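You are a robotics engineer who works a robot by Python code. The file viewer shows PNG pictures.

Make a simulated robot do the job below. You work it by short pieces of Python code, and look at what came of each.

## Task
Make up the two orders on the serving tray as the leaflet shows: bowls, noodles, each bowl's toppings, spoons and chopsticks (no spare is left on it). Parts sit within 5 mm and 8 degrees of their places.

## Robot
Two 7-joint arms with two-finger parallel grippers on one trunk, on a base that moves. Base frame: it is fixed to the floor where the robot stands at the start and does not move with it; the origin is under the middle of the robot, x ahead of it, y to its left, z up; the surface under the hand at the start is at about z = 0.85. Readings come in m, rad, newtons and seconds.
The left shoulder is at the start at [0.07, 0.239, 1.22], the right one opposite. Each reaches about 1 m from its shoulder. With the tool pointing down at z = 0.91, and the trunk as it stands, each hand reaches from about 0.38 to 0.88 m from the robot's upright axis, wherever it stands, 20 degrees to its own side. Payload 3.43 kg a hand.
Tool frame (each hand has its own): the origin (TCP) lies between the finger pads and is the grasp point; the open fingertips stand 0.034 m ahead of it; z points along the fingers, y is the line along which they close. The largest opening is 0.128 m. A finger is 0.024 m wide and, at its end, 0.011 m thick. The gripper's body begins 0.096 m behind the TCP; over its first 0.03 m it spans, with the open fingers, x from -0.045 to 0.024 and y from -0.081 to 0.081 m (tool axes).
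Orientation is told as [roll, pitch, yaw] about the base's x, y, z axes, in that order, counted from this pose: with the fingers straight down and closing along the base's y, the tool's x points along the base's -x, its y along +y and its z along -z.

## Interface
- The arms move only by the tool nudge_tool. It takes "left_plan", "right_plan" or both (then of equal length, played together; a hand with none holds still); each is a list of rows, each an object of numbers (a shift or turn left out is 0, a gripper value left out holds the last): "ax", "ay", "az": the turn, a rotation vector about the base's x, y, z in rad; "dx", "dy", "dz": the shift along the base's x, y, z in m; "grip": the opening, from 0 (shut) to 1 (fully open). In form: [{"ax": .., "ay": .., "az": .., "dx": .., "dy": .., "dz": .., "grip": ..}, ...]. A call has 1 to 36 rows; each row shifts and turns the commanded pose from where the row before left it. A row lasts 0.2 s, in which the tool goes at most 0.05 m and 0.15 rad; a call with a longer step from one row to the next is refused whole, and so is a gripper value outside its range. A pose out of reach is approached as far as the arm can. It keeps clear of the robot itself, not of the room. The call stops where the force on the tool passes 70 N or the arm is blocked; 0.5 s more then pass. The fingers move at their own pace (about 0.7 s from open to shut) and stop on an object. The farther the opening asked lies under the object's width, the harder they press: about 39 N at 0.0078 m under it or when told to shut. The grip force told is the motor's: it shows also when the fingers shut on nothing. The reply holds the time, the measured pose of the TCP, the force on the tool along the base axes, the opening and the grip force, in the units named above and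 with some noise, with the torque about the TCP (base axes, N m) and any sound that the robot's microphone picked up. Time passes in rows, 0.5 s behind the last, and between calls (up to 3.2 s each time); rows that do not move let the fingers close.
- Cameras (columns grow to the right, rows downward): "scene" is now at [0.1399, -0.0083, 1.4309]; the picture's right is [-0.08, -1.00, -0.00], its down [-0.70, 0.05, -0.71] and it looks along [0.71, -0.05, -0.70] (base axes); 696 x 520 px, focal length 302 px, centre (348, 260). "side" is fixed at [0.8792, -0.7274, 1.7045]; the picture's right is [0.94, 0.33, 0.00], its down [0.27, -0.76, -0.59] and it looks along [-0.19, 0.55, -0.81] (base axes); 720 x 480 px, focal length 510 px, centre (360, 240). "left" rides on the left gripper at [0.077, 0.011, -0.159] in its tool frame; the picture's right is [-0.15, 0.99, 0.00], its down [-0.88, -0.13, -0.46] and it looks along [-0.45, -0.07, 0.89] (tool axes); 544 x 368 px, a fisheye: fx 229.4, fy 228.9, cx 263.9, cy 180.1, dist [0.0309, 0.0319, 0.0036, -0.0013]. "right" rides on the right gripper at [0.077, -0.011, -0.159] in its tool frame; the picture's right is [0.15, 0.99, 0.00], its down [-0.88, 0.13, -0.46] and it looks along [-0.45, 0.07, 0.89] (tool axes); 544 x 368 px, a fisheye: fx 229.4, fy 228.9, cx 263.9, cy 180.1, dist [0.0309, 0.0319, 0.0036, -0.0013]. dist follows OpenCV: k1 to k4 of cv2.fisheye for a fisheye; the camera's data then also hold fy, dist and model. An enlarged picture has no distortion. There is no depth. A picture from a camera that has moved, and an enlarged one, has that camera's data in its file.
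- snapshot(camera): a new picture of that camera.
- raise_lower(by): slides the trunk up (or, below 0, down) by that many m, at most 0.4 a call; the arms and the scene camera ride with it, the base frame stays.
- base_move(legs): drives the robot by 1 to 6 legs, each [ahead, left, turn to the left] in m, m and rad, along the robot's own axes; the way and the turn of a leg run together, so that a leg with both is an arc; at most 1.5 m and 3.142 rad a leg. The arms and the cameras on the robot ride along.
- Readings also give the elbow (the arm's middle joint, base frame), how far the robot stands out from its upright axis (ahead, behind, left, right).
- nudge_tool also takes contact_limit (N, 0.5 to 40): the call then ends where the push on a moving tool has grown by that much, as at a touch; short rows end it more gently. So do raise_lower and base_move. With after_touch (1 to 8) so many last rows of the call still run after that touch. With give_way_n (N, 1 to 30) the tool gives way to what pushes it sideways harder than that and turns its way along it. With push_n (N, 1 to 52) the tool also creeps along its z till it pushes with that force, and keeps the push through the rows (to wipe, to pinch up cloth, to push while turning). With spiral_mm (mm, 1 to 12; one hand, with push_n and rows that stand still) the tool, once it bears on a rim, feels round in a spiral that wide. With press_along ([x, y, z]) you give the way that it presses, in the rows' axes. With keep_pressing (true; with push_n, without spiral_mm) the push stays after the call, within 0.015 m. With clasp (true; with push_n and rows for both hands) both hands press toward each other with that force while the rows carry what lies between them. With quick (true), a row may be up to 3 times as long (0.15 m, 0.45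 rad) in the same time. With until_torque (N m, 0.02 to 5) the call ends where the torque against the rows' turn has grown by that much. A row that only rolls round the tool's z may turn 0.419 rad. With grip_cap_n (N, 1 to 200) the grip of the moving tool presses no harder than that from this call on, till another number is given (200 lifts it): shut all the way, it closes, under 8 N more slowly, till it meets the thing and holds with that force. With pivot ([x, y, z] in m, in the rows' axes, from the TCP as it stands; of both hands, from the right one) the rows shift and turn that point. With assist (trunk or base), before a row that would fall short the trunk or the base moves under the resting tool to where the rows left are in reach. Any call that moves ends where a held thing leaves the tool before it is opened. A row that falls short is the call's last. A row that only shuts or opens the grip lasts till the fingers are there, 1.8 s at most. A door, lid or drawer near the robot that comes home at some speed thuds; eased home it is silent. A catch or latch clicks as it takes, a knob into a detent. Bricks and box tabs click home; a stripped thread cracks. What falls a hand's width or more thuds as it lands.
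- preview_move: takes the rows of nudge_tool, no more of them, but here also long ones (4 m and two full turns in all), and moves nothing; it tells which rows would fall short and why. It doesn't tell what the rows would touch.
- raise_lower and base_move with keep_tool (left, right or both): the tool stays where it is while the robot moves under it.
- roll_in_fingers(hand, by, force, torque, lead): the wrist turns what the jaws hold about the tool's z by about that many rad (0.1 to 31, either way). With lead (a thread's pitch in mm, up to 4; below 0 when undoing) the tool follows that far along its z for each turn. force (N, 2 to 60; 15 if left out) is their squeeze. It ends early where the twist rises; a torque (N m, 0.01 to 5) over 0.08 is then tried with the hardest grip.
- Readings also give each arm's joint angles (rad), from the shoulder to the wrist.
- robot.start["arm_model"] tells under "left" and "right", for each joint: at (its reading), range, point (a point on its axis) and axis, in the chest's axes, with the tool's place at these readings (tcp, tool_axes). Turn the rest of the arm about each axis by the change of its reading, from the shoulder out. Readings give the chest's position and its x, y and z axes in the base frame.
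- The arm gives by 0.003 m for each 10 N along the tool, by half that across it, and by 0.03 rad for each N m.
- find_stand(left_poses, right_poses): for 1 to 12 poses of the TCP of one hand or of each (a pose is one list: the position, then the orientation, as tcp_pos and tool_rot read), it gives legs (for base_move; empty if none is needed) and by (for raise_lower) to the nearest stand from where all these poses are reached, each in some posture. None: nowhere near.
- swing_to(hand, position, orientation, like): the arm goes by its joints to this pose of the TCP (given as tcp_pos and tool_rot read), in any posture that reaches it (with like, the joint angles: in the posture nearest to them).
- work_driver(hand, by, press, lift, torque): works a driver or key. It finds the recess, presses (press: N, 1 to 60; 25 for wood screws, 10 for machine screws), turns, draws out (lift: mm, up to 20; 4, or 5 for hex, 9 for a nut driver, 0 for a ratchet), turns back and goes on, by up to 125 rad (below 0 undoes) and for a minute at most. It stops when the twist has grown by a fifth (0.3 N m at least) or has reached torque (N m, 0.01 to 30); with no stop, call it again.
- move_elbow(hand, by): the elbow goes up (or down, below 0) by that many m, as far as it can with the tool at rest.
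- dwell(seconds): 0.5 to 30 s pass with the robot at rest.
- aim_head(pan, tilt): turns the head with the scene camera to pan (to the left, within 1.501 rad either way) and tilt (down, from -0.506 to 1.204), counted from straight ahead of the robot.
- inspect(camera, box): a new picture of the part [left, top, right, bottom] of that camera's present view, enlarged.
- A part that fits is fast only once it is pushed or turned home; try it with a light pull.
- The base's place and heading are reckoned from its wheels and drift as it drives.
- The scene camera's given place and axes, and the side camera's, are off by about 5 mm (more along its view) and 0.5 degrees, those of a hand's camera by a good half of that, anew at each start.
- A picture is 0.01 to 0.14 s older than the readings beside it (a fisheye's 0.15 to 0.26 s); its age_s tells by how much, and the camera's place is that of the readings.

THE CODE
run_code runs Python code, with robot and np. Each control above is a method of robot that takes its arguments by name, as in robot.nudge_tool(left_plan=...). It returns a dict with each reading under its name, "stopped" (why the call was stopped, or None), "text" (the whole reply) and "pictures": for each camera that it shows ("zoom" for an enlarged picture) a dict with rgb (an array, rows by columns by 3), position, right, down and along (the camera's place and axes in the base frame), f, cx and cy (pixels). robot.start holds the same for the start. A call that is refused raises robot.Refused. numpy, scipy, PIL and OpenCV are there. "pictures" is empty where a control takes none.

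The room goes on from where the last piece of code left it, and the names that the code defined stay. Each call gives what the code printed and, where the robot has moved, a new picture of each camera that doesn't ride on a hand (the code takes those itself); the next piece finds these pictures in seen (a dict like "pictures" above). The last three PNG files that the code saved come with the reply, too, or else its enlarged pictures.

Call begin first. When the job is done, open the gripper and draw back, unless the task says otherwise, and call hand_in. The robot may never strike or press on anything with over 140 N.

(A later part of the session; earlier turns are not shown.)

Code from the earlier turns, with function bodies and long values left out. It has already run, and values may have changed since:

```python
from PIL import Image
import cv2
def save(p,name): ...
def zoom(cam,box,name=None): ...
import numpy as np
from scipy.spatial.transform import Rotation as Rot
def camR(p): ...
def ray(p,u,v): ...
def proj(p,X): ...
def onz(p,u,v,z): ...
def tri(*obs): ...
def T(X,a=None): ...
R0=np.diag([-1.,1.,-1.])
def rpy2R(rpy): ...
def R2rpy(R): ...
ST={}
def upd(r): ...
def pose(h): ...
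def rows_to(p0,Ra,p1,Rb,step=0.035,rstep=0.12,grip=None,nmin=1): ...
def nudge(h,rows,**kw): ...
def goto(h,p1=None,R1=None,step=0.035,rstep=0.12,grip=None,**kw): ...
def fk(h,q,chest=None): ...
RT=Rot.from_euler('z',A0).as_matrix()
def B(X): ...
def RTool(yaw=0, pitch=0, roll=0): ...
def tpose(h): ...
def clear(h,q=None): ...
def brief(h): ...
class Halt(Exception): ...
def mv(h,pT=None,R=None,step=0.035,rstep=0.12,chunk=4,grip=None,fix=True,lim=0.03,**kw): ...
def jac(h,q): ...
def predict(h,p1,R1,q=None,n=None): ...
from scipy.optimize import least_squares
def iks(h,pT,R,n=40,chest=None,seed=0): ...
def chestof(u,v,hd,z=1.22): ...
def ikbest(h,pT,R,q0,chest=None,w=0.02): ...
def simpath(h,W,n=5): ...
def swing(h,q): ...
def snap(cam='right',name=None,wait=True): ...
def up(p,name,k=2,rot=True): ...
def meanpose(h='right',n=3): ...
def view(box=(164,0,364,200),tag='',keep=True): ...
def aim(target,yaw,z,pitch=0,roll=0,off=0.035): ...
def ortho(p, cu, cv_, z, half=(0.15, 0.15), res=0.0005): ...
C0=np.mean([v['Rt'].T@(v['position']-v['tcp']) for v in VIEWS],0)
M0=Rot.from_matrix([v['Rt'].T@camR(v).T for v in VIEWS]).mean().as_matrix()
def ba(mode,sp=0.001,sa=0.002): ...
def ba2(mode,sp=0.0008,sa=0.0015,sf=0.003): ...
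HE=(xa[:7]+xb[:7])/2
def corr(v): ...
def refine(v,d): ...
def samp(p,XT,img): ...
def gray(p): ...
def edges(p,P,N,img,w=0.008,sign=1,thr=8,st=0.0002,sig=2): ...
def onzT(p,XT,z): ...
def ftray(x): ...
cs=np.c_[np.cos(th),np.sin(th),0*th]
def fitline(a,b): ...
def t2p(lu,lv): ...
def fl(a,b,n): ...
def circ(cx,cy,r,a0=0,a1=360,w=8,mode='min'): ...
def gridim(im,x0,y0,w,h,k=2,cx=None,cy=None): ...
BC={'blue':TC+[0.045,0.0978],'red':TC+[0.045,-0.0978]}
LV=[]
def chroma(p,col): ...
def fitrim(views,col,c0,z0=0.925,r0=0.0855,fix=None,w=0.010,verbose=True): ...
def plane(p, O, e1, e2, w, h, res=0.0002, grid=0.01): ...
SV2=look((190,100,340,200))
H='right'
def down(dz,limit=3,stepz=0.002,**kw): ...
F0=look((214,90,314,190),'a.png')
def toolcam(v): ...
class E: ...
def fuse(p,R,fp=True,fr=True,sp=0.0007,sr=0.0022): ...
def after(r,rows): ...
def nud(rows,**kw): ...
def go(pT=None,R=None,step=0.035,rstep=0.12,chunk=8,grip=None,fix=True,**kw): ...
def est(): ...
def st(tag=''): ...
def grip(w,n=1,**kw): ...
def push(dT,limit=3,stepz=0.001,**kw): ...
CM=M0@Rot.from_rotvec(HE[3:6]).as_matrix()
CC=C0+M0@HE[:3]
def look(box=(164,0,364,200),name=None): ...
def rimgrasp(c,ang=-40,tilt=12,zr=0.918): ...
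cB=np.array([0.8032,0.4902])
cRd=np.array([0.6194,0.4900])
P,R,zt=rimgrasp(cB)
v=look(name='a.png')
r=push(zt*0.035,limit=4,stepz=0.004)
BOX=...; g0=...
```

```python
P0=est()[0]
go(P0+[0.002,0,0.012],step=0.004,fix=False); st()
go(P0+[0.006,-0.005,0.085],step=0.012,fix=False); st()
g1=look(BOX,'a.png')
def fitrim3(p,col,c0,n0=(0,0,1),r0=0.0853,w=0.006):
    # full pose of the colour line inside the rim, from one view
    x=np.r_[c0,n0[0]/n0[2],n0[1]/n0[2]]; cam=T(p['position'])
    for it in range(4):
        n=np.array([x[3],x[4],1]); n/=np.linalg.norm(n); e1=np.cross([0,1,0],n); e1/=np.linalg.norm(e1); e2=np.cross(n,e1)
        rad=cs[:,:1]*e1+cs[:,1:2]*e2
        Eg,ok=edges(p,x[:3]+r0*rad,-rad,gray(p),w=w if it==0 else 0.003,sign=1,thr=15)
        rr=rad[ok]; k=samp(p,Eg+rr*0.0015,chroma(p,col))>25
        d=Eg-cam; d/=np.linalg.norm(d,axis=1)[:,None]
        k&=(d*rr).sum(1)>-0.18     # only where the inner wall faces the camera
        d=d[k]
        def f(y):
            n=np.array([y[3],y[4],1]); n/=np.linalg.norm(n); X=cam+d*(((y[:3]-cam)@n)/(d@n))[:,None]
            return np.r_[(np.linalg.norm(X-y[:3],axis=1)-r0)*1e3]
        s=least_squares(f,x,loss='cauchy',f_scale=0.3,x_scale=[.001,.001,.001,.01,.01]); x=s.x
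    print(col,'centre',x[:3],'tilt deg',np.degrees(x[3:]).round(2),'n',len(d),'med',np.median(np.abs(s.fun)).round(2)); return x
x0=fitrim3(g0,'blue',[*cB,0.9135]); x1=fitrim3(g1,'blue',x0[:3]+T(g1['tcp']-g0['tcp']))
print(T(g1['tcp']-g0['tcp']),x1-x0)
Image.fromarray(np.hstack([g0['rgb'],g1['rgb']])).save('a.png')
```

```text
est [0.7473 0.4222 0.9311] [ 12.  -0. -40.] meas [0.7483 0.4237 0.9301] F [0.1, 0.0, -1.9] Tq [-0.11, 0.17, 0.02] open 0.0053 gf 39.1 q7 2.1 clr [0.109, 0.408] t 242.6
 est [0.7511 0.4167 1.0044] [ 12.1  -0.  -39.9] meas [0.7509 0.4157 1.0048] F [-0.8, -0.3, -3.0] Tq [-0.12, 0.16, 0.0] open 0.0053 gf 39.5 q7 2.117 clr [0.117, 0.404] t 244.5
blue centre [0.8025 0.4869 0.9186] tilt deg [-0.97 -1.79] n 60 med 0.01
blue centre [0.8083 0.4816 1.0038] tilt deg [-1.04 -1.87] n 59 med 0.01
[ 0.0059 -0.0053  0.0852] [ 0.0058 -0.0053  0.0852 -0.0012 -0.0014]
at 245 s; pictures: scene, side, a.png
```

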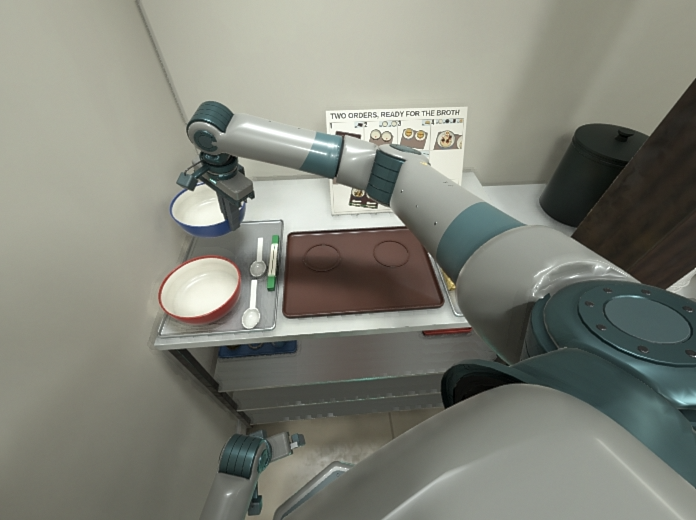

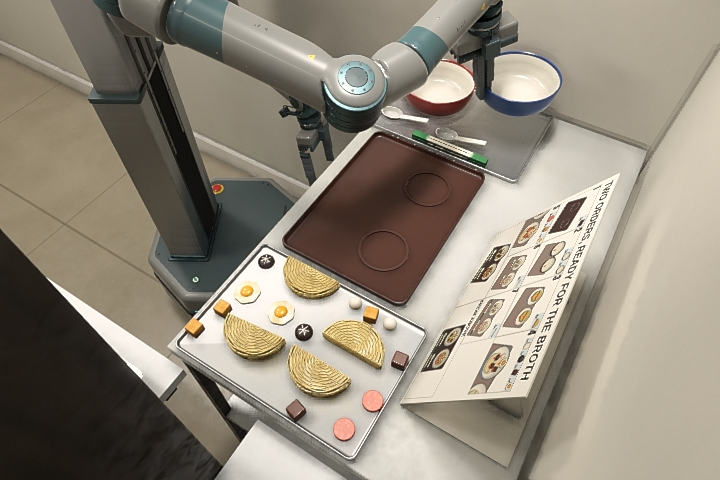

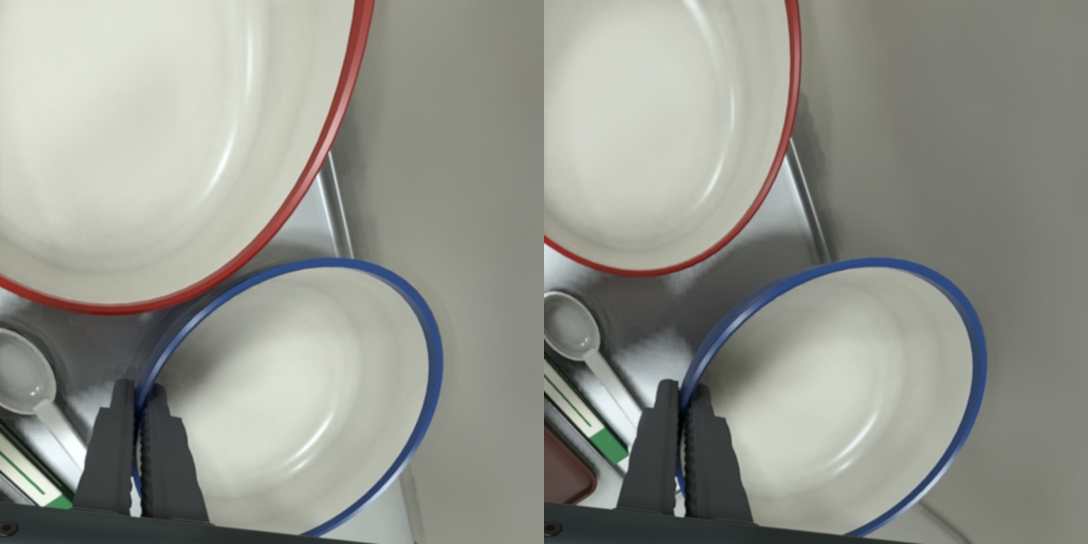

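```python
def fitrim(views,col,c0,z0=0.9135,r0=0.0853,fix=None,w=0.006,verbose=True):
    x=np.array([c0[0],c0[1],z0,r0])
    for it in range(3):
        obs=[]
        for p in views:
            Eg,ok=edges(p,x[:3]+x[3]*cs,-cs,gray(p),w=w if it==0 else 0.003,sign=1,thr=15)
            if len(Eg)==0: continue
            rr=cs[ok]; d=Eg-T(p['position']); d/=np.linalg.norm(d,axis=1)[:,None]
            k=(samp(p,Eg+rr*0.0015,chroma(p,col))>25)&((d*rr).sum(1)>-0.05)
            if k.sum()>5: obs.append((p,Eg[k]))
        def f(y):
            if fix is not None: y=np.r_[y[:2],fix]
            return np.concatenate([np.linalg.norm(onzT(p,Eg,y[2])[:,:2]-y[:2],axis=1)-y[3] for p,Eg in obs])*1e3
        s=least_squares(f,x if fix is None else x[:2],loss='cauchy',f_scale=0.5,x_scale=0.001); x=s.x if fix is None else np.r_[s.x,fix]
    if verbose: print(col,x,'n',len(s.fun),'med',np.median(np.abs(s.fun)).round(2))
    return x
fitrim(LV+[SV2],'blue',cB); fitrim(LV+[SV2,g0,g1,v],'red',cRd)
for r0 in(0.0848,0.0853,0.086):
    x=fitrim3(g1,'blue',x1[:3],r0=r0); print('  in tool',E.R.T@(B(x[:3])-g1['tcp']))
    x=fitrim3(v,'blue',[*cB,0.9135],r0=r0)
```

```text
blue [0.8038 0.4904 0.9108 0.0871] n 327 med 0.5
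red [0.6196 0.4899 0.913  0.0863] n 620 med 0.39
blue centre [0.8074 0.4813 1.0047] tilt deg [-1.09 -1.92] n 59 med 0.02
  in tool [-0.0017  0.0839  0.0178]
blue centre [0.801  0.4891 0.9176] tilt deg [0.15 0.04] n 47 med 0.17
blue centre [0.8083 0.4816 1.0039] tilt deg [-1.03 -1.9 ] n 59 med 0.01
  in tool [-0.0022  0.0845  0.0188]
blue centre [0.802  0.4895 0.9162] tilt deg [0.16 0.04] n 47 med 0.18
blue centre [0.8094 0.4819 1.0026] tilt deg [-1.04 -1.92] n 59 med 0.01
  in tool [-0.0028  0.0853  0.0202]
blue centre [0.8027 0.4897 0.9164] tilt deg [1.18 0.25] n 44 med 0.06
at 245 s; pictures: none, as the robot has not moved
```

```python
def rot_between(a,b):
    a=a/np.linalg.norm(a); b=b/np.linalg.norm(b); c=np.cross(a,b); s=np.linalg.norm(c)
    return np.eye(3) if s<1e-9 else Rot.from_rotvec(c/s*np.arctan2(s,a@b)).as_matrix()
ct=np.array([-0.0015,0.0852,0.0198]); nt=E.R.T@B([-0.018,-0.033,1])
Rl=rot_between(E.R@nt,np.array([0,0,1.]))@E.R
def bowlpose(c,z): return np.array([c[0],c[1],z])-T(Rl@ct)
go(bowlpose([0.78,0.40],1.0),Rl,step=0.02)
go(bowlpose(BC['blue'],0.985),Rl,step=0.025)
go(bowlpose(BC['blue'],0.930),Rl,step=0.015); st()
g2=look(BOX,'a.png'); x2=fitrim3(g2,'blue',[*BC['blue'],0.93],r0=0.0858)
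print(BC)
z=zoom('side',[370,110,490,220],'b.png')
```

```text
est [0.6817 0.1398 0.9347] [ 10.   -0.4 -39.9] meas [0.6819 0.1418 0.9343] F [0.4, 0.2, -2.2] Tq [-0.11, 0.14, 0.02] open 0.0053 gf 38.8 q7 2.157 clr [0.388, 0.141] t 252.6
blue centre [0.7377 0.2073 0.931 ] tilt deg [-0.01  0.01] n 60 med 0.0
{'blue': array([0.739 , 0.2058]), 'red': array([0.739 , 0.0102])}
at 253 s; pictures: scene, side, a.png, b.png
```

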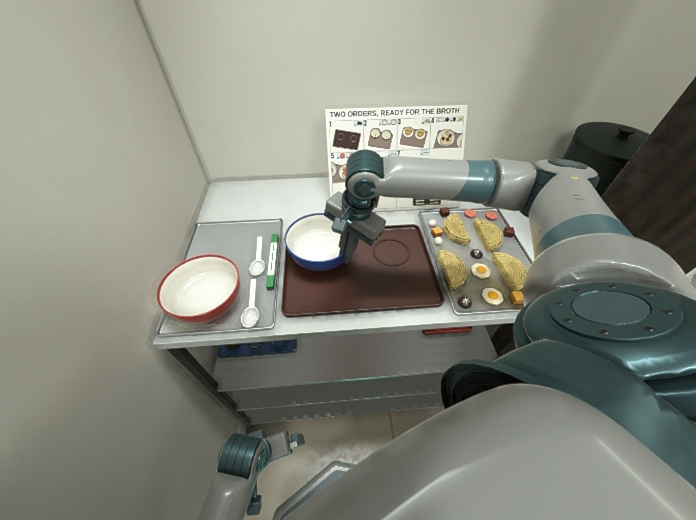

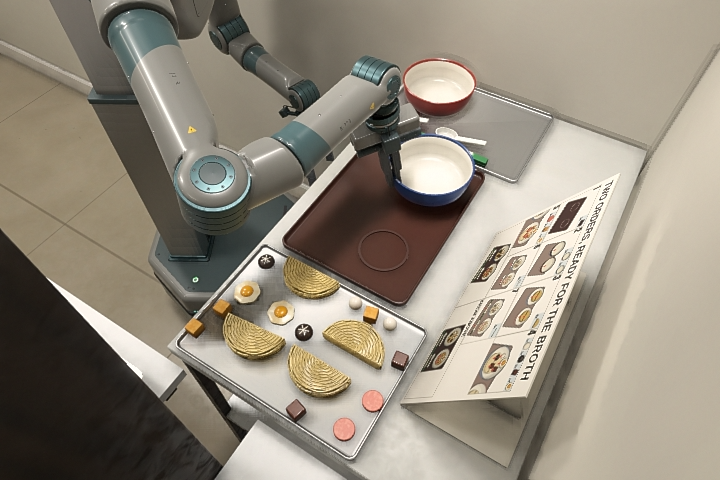

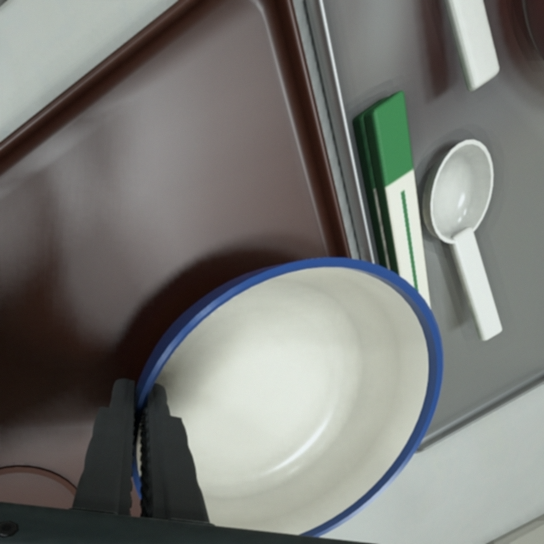

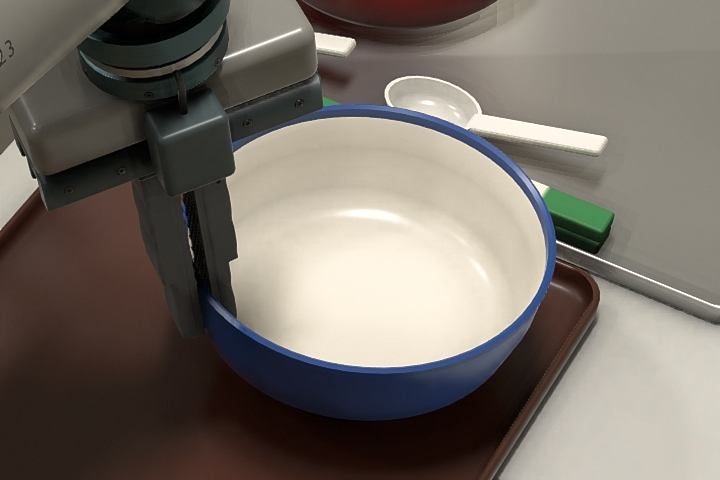

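```python
st()
def settle(n=4,amp=0.003):
    ms=[]
    for i in range(n):
        nud([dict(dz=amp if i%2==0 else -amp)]); ms.append(T(pose(H)[0])-[0,0,amp if i%2==0 else 0])
    ms=np.array(ms); m=ms.mean(0); E.p=B((m*n+T(E.p)*1.5)/(n+1.5)); E.vp=0.0003**2; return ms
print(settle(6)); st()
go(bowlpose(BC['blue'],0.922),Rl,step=0.004); st()
r=push([0,0,-0.012],limit=3,stepz=0.0007); print(r['stopped']); st(); print('line z',T(E.p+E.R@ct))
upd(robot.dwell(seconds=0.6)); st()
```

```text
est [0.6796 0.1421 0.9357] [ 10.   -0.4 -39.9] meas [0.6819 0.1418 0.9343] F [-0.4, -0.2, -1.4] Tq [-0.14, 0.14, 0.0] open 0.0053 gf 38.4 q7 2.157 clr [0.388, 0.141] t 253.1
[[0.6826 0.1424 0.9344]
 [0.6812 0.1393 0.9346]
 [0.6802 0.1408 0.9354]
 [0.6818 0.1407 0.9337]
 [0.6805 0.1403 0.9349]
 [0.6803 0.1408 0.934 ]]
 est [0.6811 0.1407 0.9345] [ 10.   -0.4 -39.9] meas [0.6803 0.1408 0.934 ] F [0.2, 0.6, -3.0] Tq [-0.12, 0.19, 0.02] open 0.0053 gf 39.0 q7 2.154 clr [0.389, 0.14] t 256.6
 est [0.6819 0.1398 0.9269] [ 10.   -0.4 -39.9] meas [0.6827 0.1398 0.9275] F [-0.2, 0.4, -1.4] Tq [-0.17, 0.17, 0.02] open 0.0053 gf 38.9 q7 2.149 clr [0.39, 0.14] t 257.5
stopped in row 17 (right hand): the force on the tool changed by as much as was asked; the commanded pose now lies on the row's line, as far along as the tool got
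 est [0.6814 0.1397 0.918 ] [ 10.   -0.4 -39.9] meas [0.6805 0.1395 0.918 ] F [0.1, 0.2, -1.6] Tq [-0.09, 0.13, 0.03] open 0.0053 gf 39.5 q7 2.147 clr [0.39, 0.14] t 261.4
line z [0.7387 0.2057 0.9133]
 est [0.6814 0.1397 0.918 ] [ 10.   -0.4 -39.9] meas [0.6804 0.1396 0.918 ] F [-0.8, -0.6, -1.9] Tq [-0.12, 0.12, -0.01] open 0.0053 gf 39.0 q7 2.147 clr [0.39, 0.14] t 262.0
at 262 s; pictures: scene, side
```

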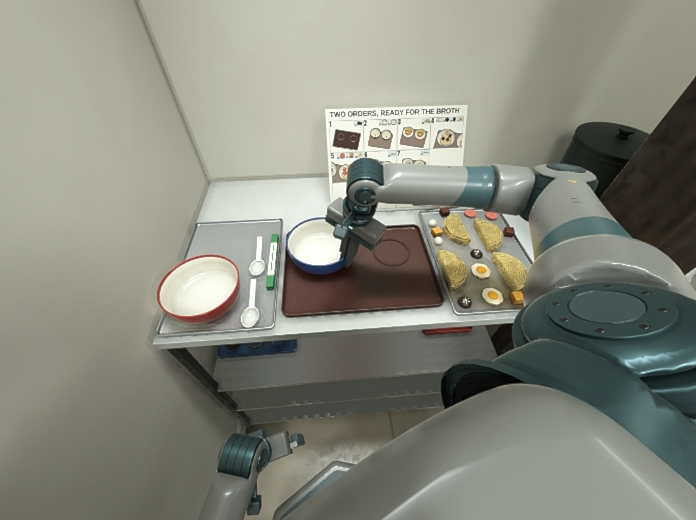

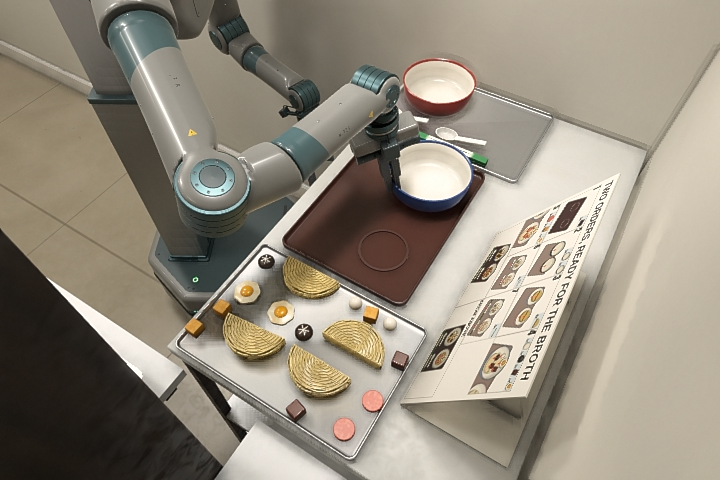

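```python
def fuse(p,R,fp=True,fr=True,sp=0.0007,sr=0.0022):
    if fp:
        if np.linalg.norm(p-E.p)>0.005: E.vp=max(E.vp,0.002**2)
        k=E.vp/(E.vp+sp**2); E.p=E.p+k*(p-E.p); E.vp*=1-k
    if fr:
        d=Rot.from_matrix(R@E.R.T).as_rotvec()
        if np.linalg.norm(d)>0.016: E.vr=max(E.vr,0.008**2)
        k=E.vr/(E.vr+sr**2); E.R=Rot.from_rotvec(k*d).as_matrix()@E.R; E.vr*=1-k
nud([dict(dz=-0.0004)]); st()
grip(0.010); grip(0.028); st()
zt=T(E.R[:,2]); go(est()[0]-zt*0.06,step=0.012,fix=False)
va=look(BOX,'a.png'); fitrim([va],'blue',BC['blue'],fix=[0.9135,0.0862])
P,R=aim([*BC['blue'],0.9],-40,1.02); go(P,R); vb=look((144,0,384,200),'b.png'); fitrim([vb],'blue',BC['blue'],fix=[0.9135,0.0862]); fitrim3(vb,'blue',[*BC['blue'],0.9135],r0=0.0862)
```

```text
est [0.6814 0.1397 0.9176] [ 10.   -0.4 -39.9] meas [0.6804 0.1396 0.918 ] F [-0.4, -0.5, -1.3] Tq [-0.11, 0.12, 0.02] open 0.0053 gf 38.6 q7 2.147 clr [0.39, 0.14] t 262.2
 est [0.6814 0.1397 0.9177] [ 10.   -0.4 -40. ] meas [0.6817 0.1394 0.9179] F [-1.0, -0.5, -0.5] Tq [0.01, 0.01, 0.01] open 0.0282 gf 0.0 q7 2.143 clr [0.39, 0.14] t 263.6
blue [0.7408 0.205  0.9135 0.0862] n 69 med 0.01
blue [0.7405 0.2066 0.9135 0.0862] n 104 med 0.19
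blue centre [0.7405 0.2067 0.913 ] tilt deg [0.09 0.04] n 104 med 0.0
at 268 s; pictures: scene, side, a.png, b.png
```

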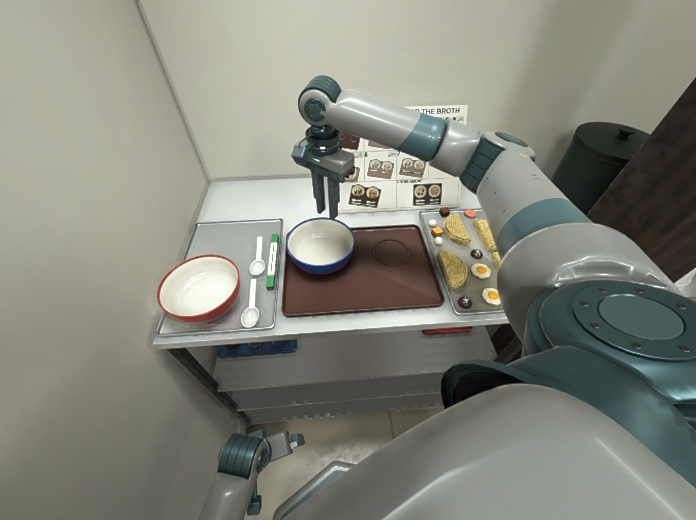

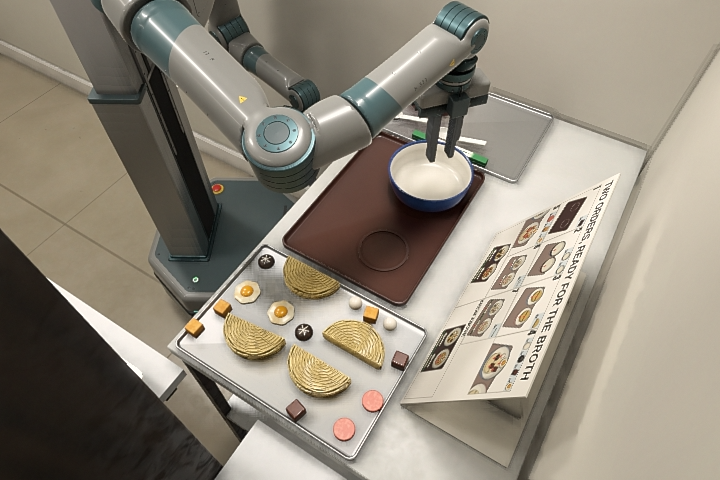

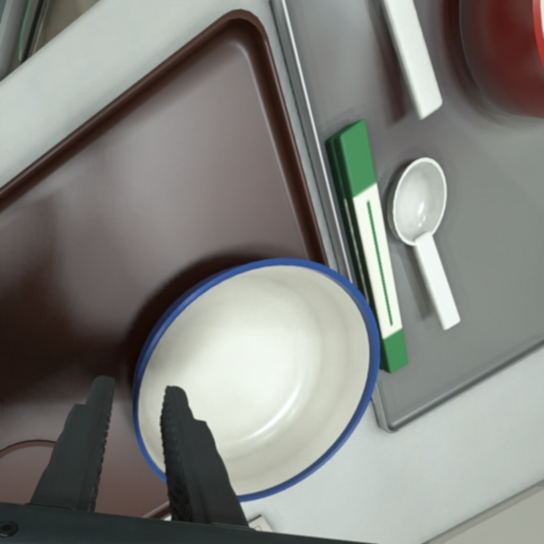

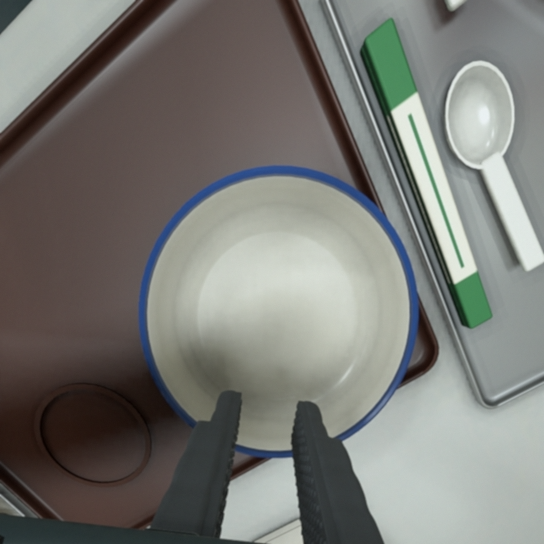

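```python
P,R,zt=rimgrasp(cRd,tilt=10,zr=0.917)
go([0.62,0.36,1.02],RTool(-40),grip=0.034); go(P-zt*0.06,R); st()
v=look(name='a.png'); x=fitrim([v],'red',cRd,fix=[0.9135,0.0862])
assert np.linalg.norm(x[:2]-cRd)<0.004
go(P-zt*0.035,R,step=0.012)
r=push(zt*0.035,limit=4,stepz=0.004); print(r['stopped']); st()
if not r['stopped']:
    grip(0.012); grip(0,n=2); st()
    P0=est()[0]
    go(P0+[0,0,0.012],step=0.004,fix=False); st()
    go(P0+[0.004,-0.005,0.075],step=0.012,fix=False); st()
    g1=look(BOX,'b.png'); x1=fitrim3(g1,'red',np.r_[cRd,0.9135]+[0.004,-0.005,0.075],r0=0.0862); print('in tool',E.R.T@(B(x1[:3])-E.p))
```

```text
est [0.5561 0.4138 0.9794] [ 10.   0. -40.] meas [0.5568 0.4125 0.9803] F [0.6, 0.0, 0.0] Tq [-0.01, 0.05, -0.02] open 0.034 gf 0.0 q7 2.676 clr [0.118, 0.41] t 272.8
red [0.617  0.4899 0.9135 0.0862] n 36 med 0.41
stopped in row 4 (right hand): the force on the tool changed by as much as was asked; the commanded pose now lies on the row's line, as far along as the tool got
 est [0.5596 0.4187 0.9492] [ 10.   0. -40.] meas [0.5602 0.4187 0.9493] F [-0.6, 0.0, 0.3] Tq [0.0, 0.0, 0.02] open 0.0341 gf 0.7 q7 2.651 clr [0.112, 0.411] t 276.0
at 276 s; pictures: scene, side, a.png
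```

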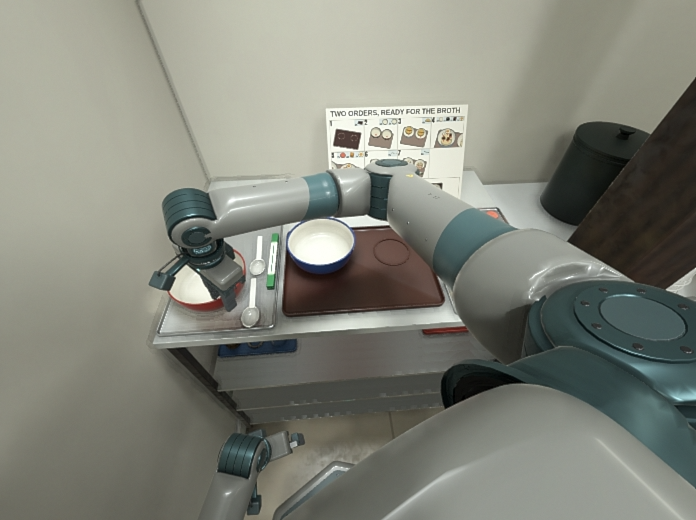

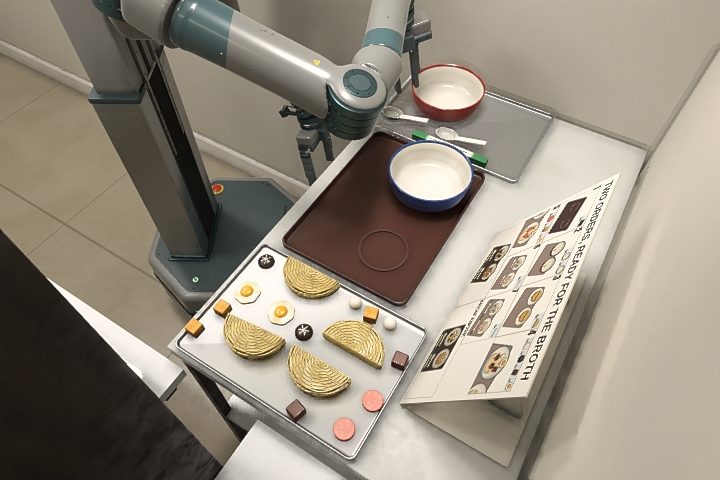

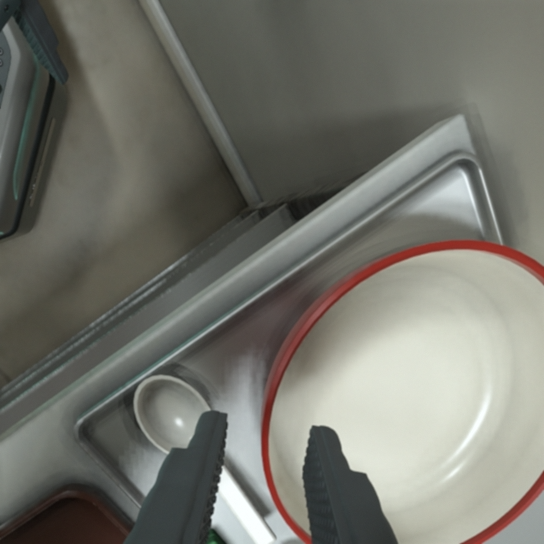

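```python
print(r['text'])
v2=look(BOX,'a.png')
z=zoom('side',[370,30,510,150],'b.png')
z=zoom('scene',[130,220,290,340],'c.png')
```

```text
time: 276.0
left_tcp_pos: [0.3947, 0.2799, 0.5817]
left_tool_rot: [-0.104, -0.171, 0.045]
left_ft_force: [-0.8, 0.3, 0.0]
left_ft_torque: [-0.03, 0.01, 0.0]
left_opening: 0.1279
left_gripper_force: 0.0
left_joint angles: [-0.056, 0.176, -0.787, 1.723, 0.089, -1.353, 0.501]
left_elbow: [0.0504, 0.4531, 0.8504]
right_tcp_pos: [0.635, 0.2931, 0.9493]
right_tool_rot: [0.176, 0.0, -0.908]
right_ft_force: [-0.6, 0.0, 0.3]
right_ft_torque: [0.0, 0.0, 0.02]
right_opening: 0.0341
right_gripper_force: 0.7
right_joint angles: [1.22, 0.428, -1.379, 1.908, 1.124, -1.628, 2.651]
right_elbow: [0.6318, -0.0722, 1.1436]
right joints allow a turn about the tool's z of: [0.524, -5.76]
trunk travel left (down, up): [-0.758, 0.182]
robot x, y, heading: [0.0845, 0.1512, 0.326]
stands out: [0.624, 0.299, 0.366, 0.458]
chest position: [0.0817, 0.1537, 1.2774]
chest axes: [[0.9459, 0.3245, -0.003], [-0.3245, 0.9459, 0.0003], [0.0029, 0.0007, 1.0]]
head pan, tilt: [-0.618, 0.85]
stopped in row 4 (right hand): the force on the tool changed by as much as was asked; the commanded pose now lies on the row's line, as far along as the tool got
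at 276 s; pictures: scene, side, a.png, b.png, c.png
```

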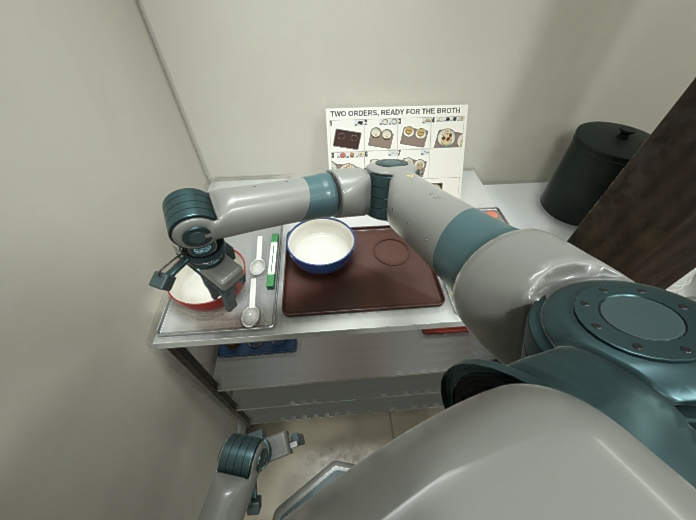

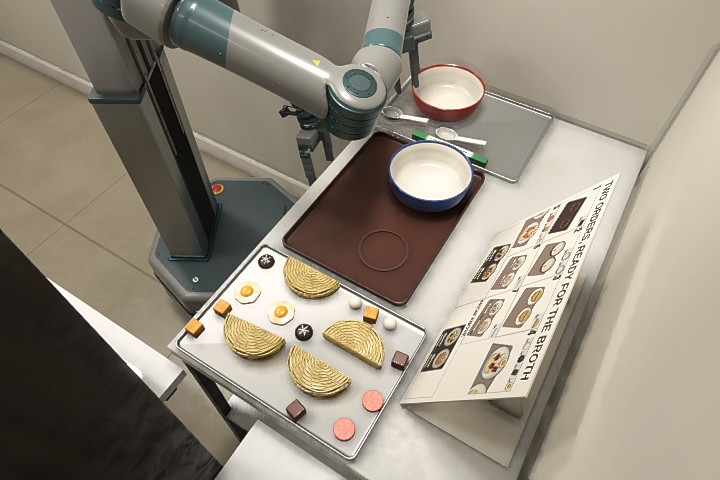

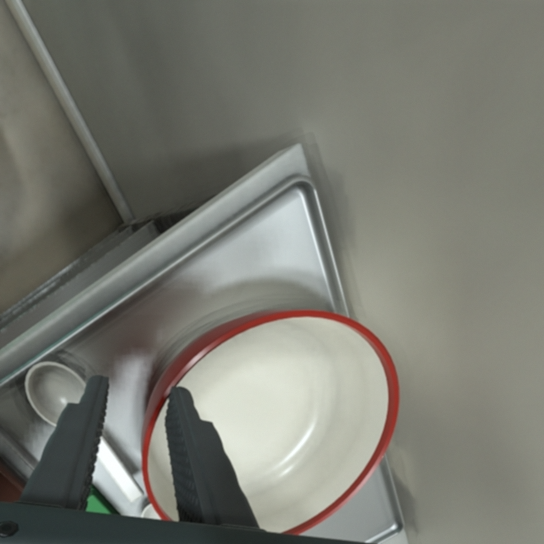

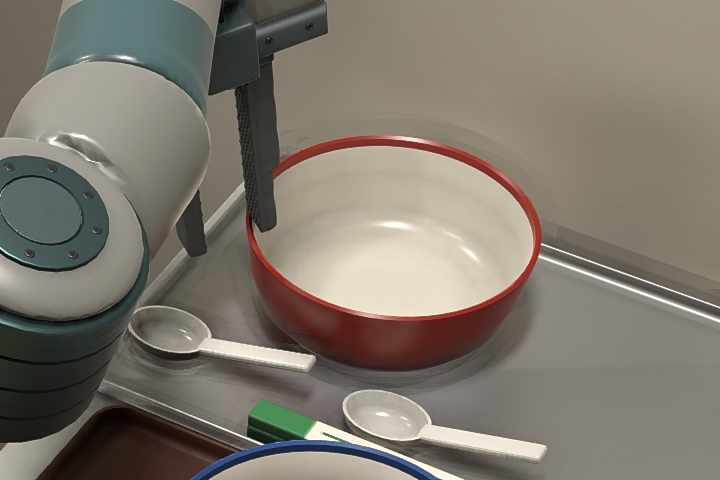

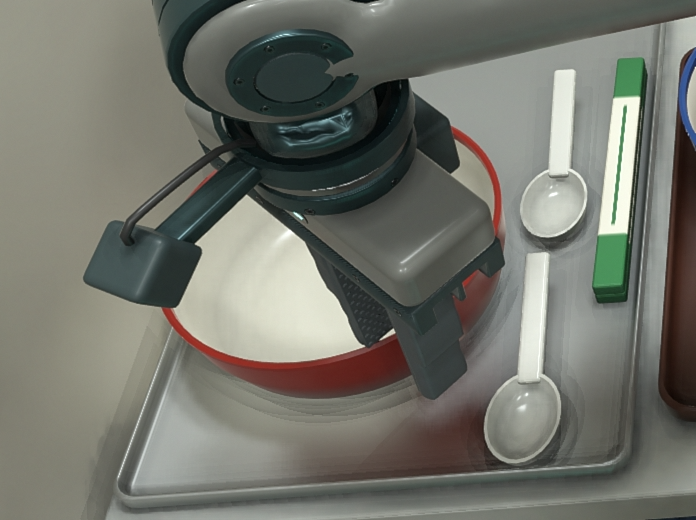

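```python
go(est()[0]-zt*0.04,step=0.01); st()
v3=look((164,0,404,200))
ims=[ortho(q,0.63,0.46,0.9135,(0.14,0.14),0.0005)[0].copy() for q in(v,v2,v3)]
for im in ims: cv2.circle(im,(int((0.46+0.14-0.49)/0.0005),int((0.63+0.14-0.6194)/0.0005)),int(0.0862/0.0005),(0,255,0),1)
Image.fromarray(np.hstack(ims)).save('a.png')
x=fitrim([v2],'red',[0.648,0.488],fix=[0.9135,0.0862],w=0.012); x=fitrim([v3],'red',[0.648,0.488],fix=[0.9135,0.0862],w=0.012)
```

```text
est [0.5551 0.4131 0.989 ] [ 10.   0. -40.] meas [0.5556 0.4126 0.9903] F [0.8, 0.9, 0.2] Tq [0.01, 0.03, -0.04] open 0.034 gf 0.0 q7 2.679 clr [0.118, 0.41] t 278.2
red [0.6471 0.4797 0.9135 0.0862] n 59 med 0.01
red [0.647  0.4796 0.9135 0.0862] n 66 med 0.0
at 279 s; pictures: scene, side, a.png
```

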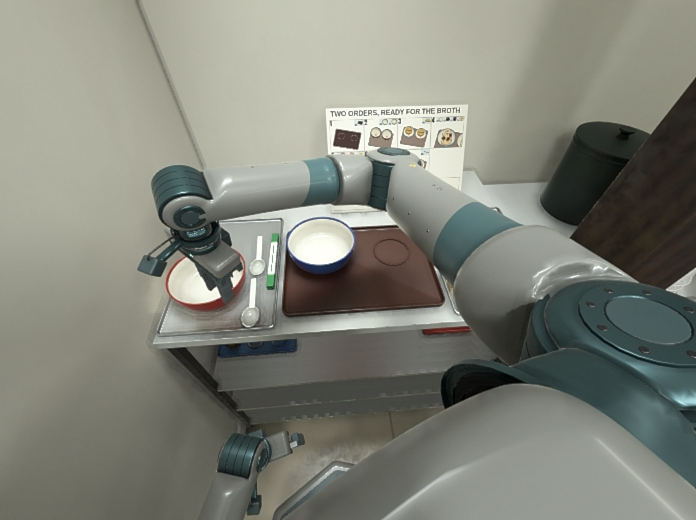

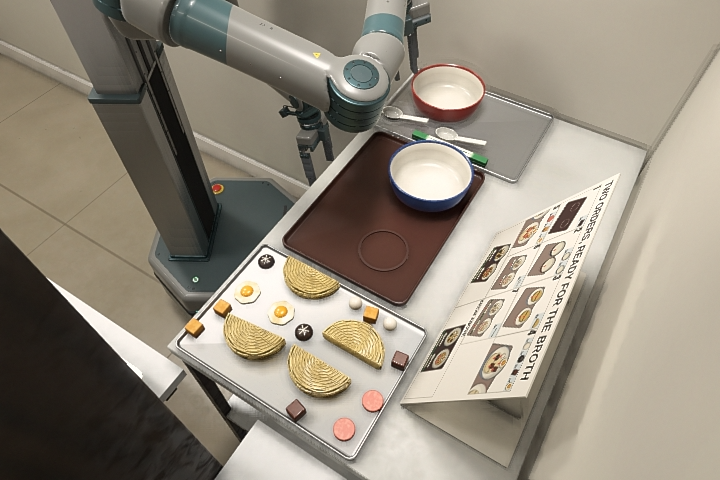

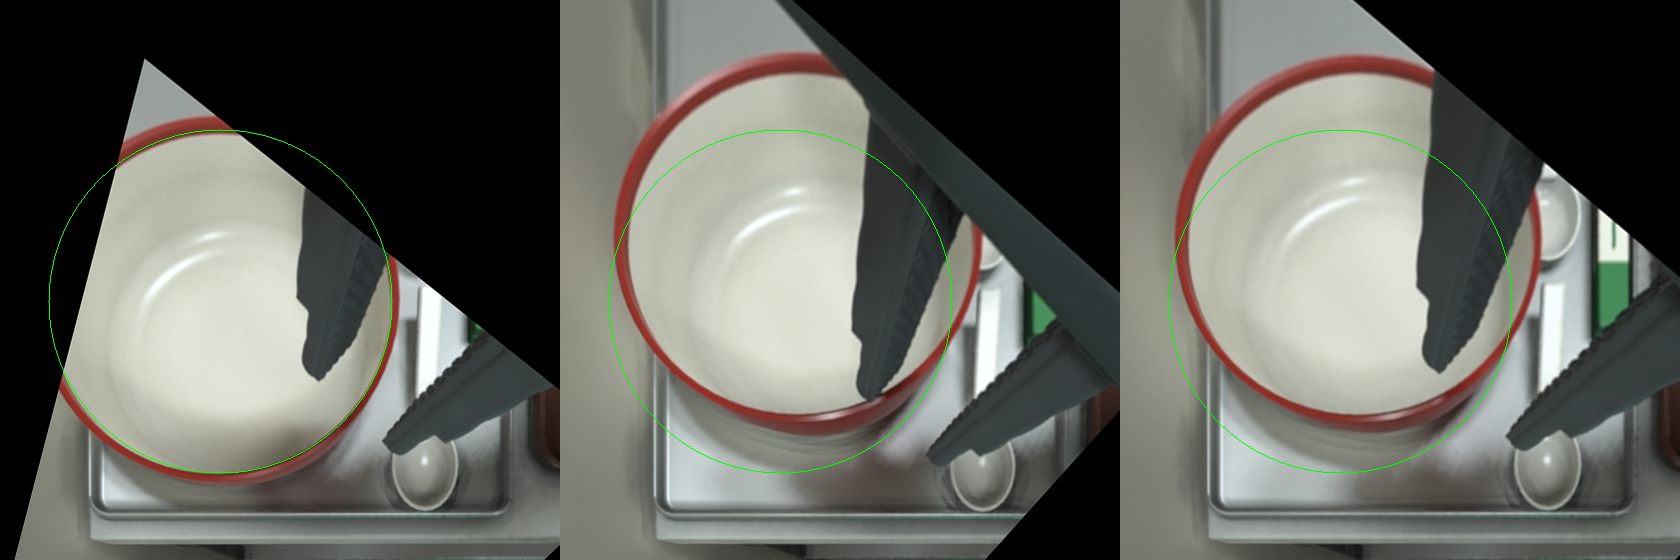

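```python
cRd=np.array([0.6473,0.4798])
P,R,zt=rimgrasp(cRd,tilt=10,zr=0.917)
go(P-zt*0.065,R,step=0.012); st()
v=look(BOX); x=fitrim([v],'red',cRd,fix=[0.9135,0.0862]); assert np.linalg.norm(x[:2]-cRd)<0.003
r=push(zt*0.025,limit=3,stepz=0.004); st(r['stopped']); assert not r['stopped']
v=look(BOX); x=fitrim([v],'red',cRd,fix=[0.9135,0.0862]); assert np.linalg.norm(x[:2]-cRd)<0.003
r=push(zt*0.04,limit=3,stepz=0.004); st(r['stopped']); assert not r['stopped']
v=look(BOX,'a.png'); x=fitrim([v],'red',cRd,fix=[0.9135,0.0862]); assert np.linalg.norm(x[:2]-cRd)<0.003
grip(0.012); grip(0,n=2); st()
P0=est()[0]
go(P0+[0,0,0.012],step=0.004,fix=False); st()
go(P0+[0.004,-0.005,0.075],step=0.012,fix=False); st()
g1=look(BOX,'b.png'); x1=fitrim3(g1,'red',np.r_[cRd,0.9135]+[0.004,-0.005,0.075],r0=0.0862); print('in tool',E.R.T@(B(x1[:3])-E.p))
```

```text
est [0.5831 0.4031 0.9841] [ 10.   0. -40.] meas [0.5828 0.4018 0.9844] F [-0.2, -0.2, 0.1] Tq [-0.01, 0.0, 0.01] open 0.034 gf 0.0 q7 2.604 clr [0.129, 0.398] t 279.7
red [0.6477 0.4805 0.9135 0.0862] n 70 med 0.1
None est [0.5857 0.4065 0.9595] [ 10.   0. -40.] meas [0.5851 0.4077 0.9599] F [0.4, 0.5, -0.3] Tq [-0.02, 0.02, 0.0] open 0.034 gf 0.0 q7 2.592 clr [0.122, 0.4] t 282.0
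red [0.6477 0.4782 0.9135 0.0862] n 70 med 0.2
None est [0.59   0.412  0.9201] [ 10.   0. -40.] meas [0.5899 0.4123 0.9205] F [-0.2, 0.3, 1.1] Tq [-0.01, -0.01, -0.01] open 0.034 gf 0.1 q7 2.559 clr [0.119, 0.4] t 285.1
red [0.6474 0.4804 0.9135 0.0862] n 66 med 0.02
 est [0.59   0.4118 0.92  ] [ 10.   0. -40.] meas [0.59   0.4114 0.9192] F [0.1, 1.5, -0.4] Tq [-0.07, 0.03, 0.04] open 0.0051 gf 39.0 q7 2.555 clr [0.118, 0.401] t 286.9
 est [0.5899 0.4117 0.9319] [ 10.   0. -40.] meas [0.5895 0.4106 0.9311] F [-0.2, 0.5, -1.6] Tq [-0.09, 0.12, -0.02] open 0.0051 gf 39.2 q7 2.56 clr [0.12, 0.4] t 288.2
 est [0.5942 0.407  0.995 ] [ 10.   0. -40.] meas [0.5953 0.4077 0.9951] F [0.9, 0.7, -1.7] Tq [-0.1, 0.13, -0.01] open 0.0051 gf 39.0 q7 2.573 clr [0.122, 0.402] t 289.8
red centre [0.6532 0.4728 0.9883] tilt deg [-0.18 -0.45] n 61 med 0.01
in tool [-0.0029  0.0858  0.0219]
at 290 s; pictures: scene, side, a.png, b.png
```

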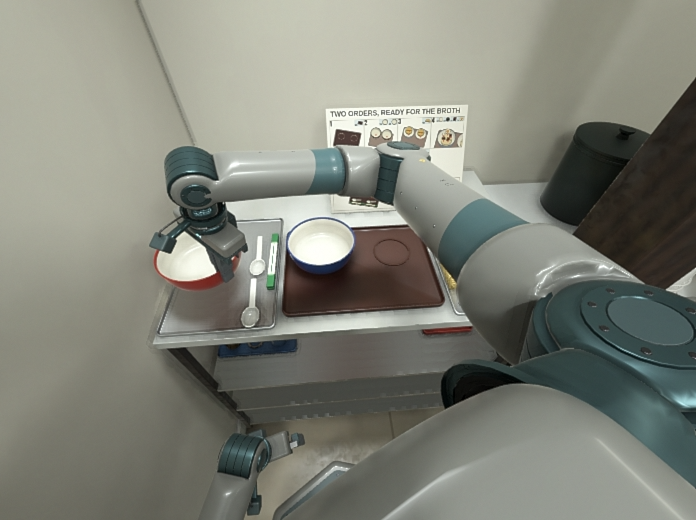

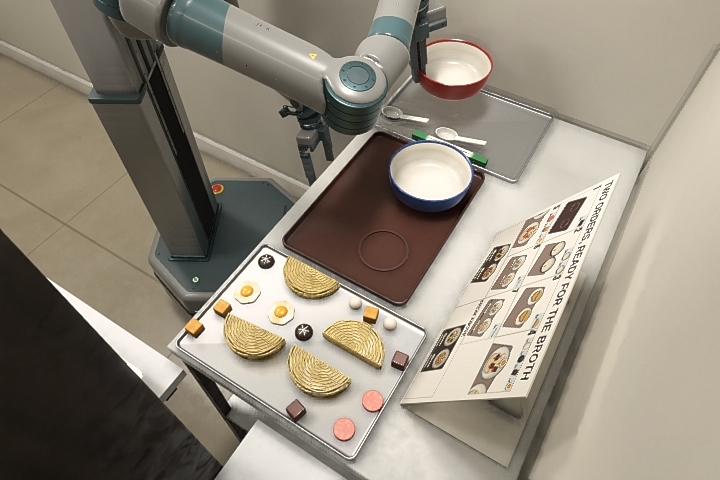

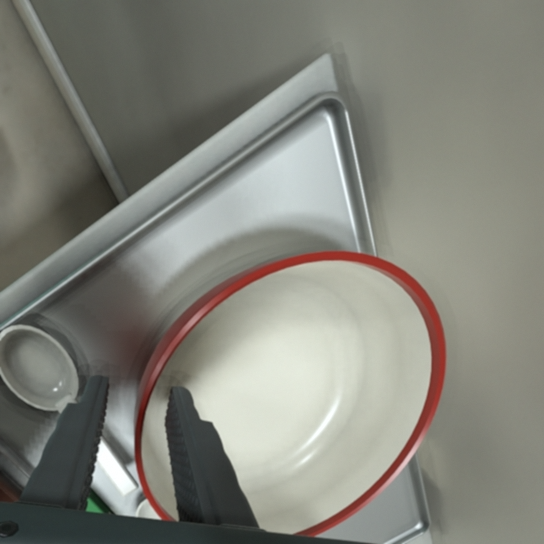

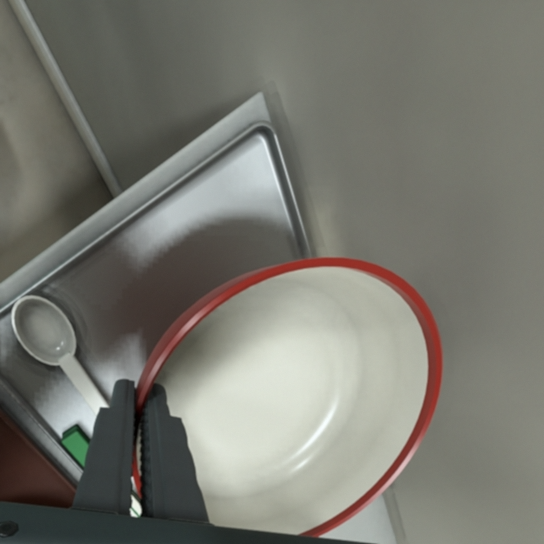

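```python
ct=np.array([-0.0029,0.0858,0.0219]); nt=E.R.T@B([np.radians(-0.18),np.radians(-0.45),1])
Rl=rot_between(E.R@nt,np.array([0,0,1.]))@E.R
go(bowlpose([0.66,0.44],1.03),Rl,step=0.02,fix=False)
go(bowlpose(BC['red'],1.03),Rl,step=0.028)
g2=look(BOX); fitrim3(g2,'red',[*BC['red'],1.03],r0=0.0862)
go(bowlpose(BC['red'],0.96),Rl,step=0.015); 
r=push([0,0,-0.028],limit=3,stepz=0.004); assert not r['stopped']
settle(4); go(bowlpose(BC['red'],0.922),Rl,step=0.003); st()
g2=look(BOX,'a.png'); fitrim3(g2,'red',[*BC['red'],0.922],r0=0.0862)
r=push([0,0,-0.012],limit=3,stepz=0.0007); st(r['stopped']); print('line z',T(E.p+E.R@ct))
```

```text
red centre [0.7377 0.0104 1.0311] tilt deg [ 0.04 -0.1 ] n 60 med 0.01
 est [ 0.6799 -0.0556  0.9295] [  9.5  -0.1 -40. ] meas [ 0.6797 -0.0565  0.93  ] F [0.5, 0.7, -2.6] Tq [-0.1, 0.12, -0.01] open 0.0051 gf 38.8 q7 1.808 clr [0.525, 0.031] t 305.1
red centre [0.7387 0.0098 0.9221] tilt deg [ 0.06 -0.1 ] n 60 med 0.01
stopped in row 18 (right hand): the force on the tool changed by as much as was asked; the commanded pose now lies on the row's line, as far along as the tool got est [ 0.6798 -0.0558  0.9208] [  9.5  -0.1 -40. ] meas [ 0.6797 -0.0561  0.9208] F [-0.5, -0.2, -2.0] Tq [-0.06, 0.11, 0.0] open 0.0051 gf 38.5 q7 1.812 clr [0.525, 0.031] t 309.6
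line z [0.7388 0.0099 0.9134]
at 310 s; pictures: scene, side, a.png
```

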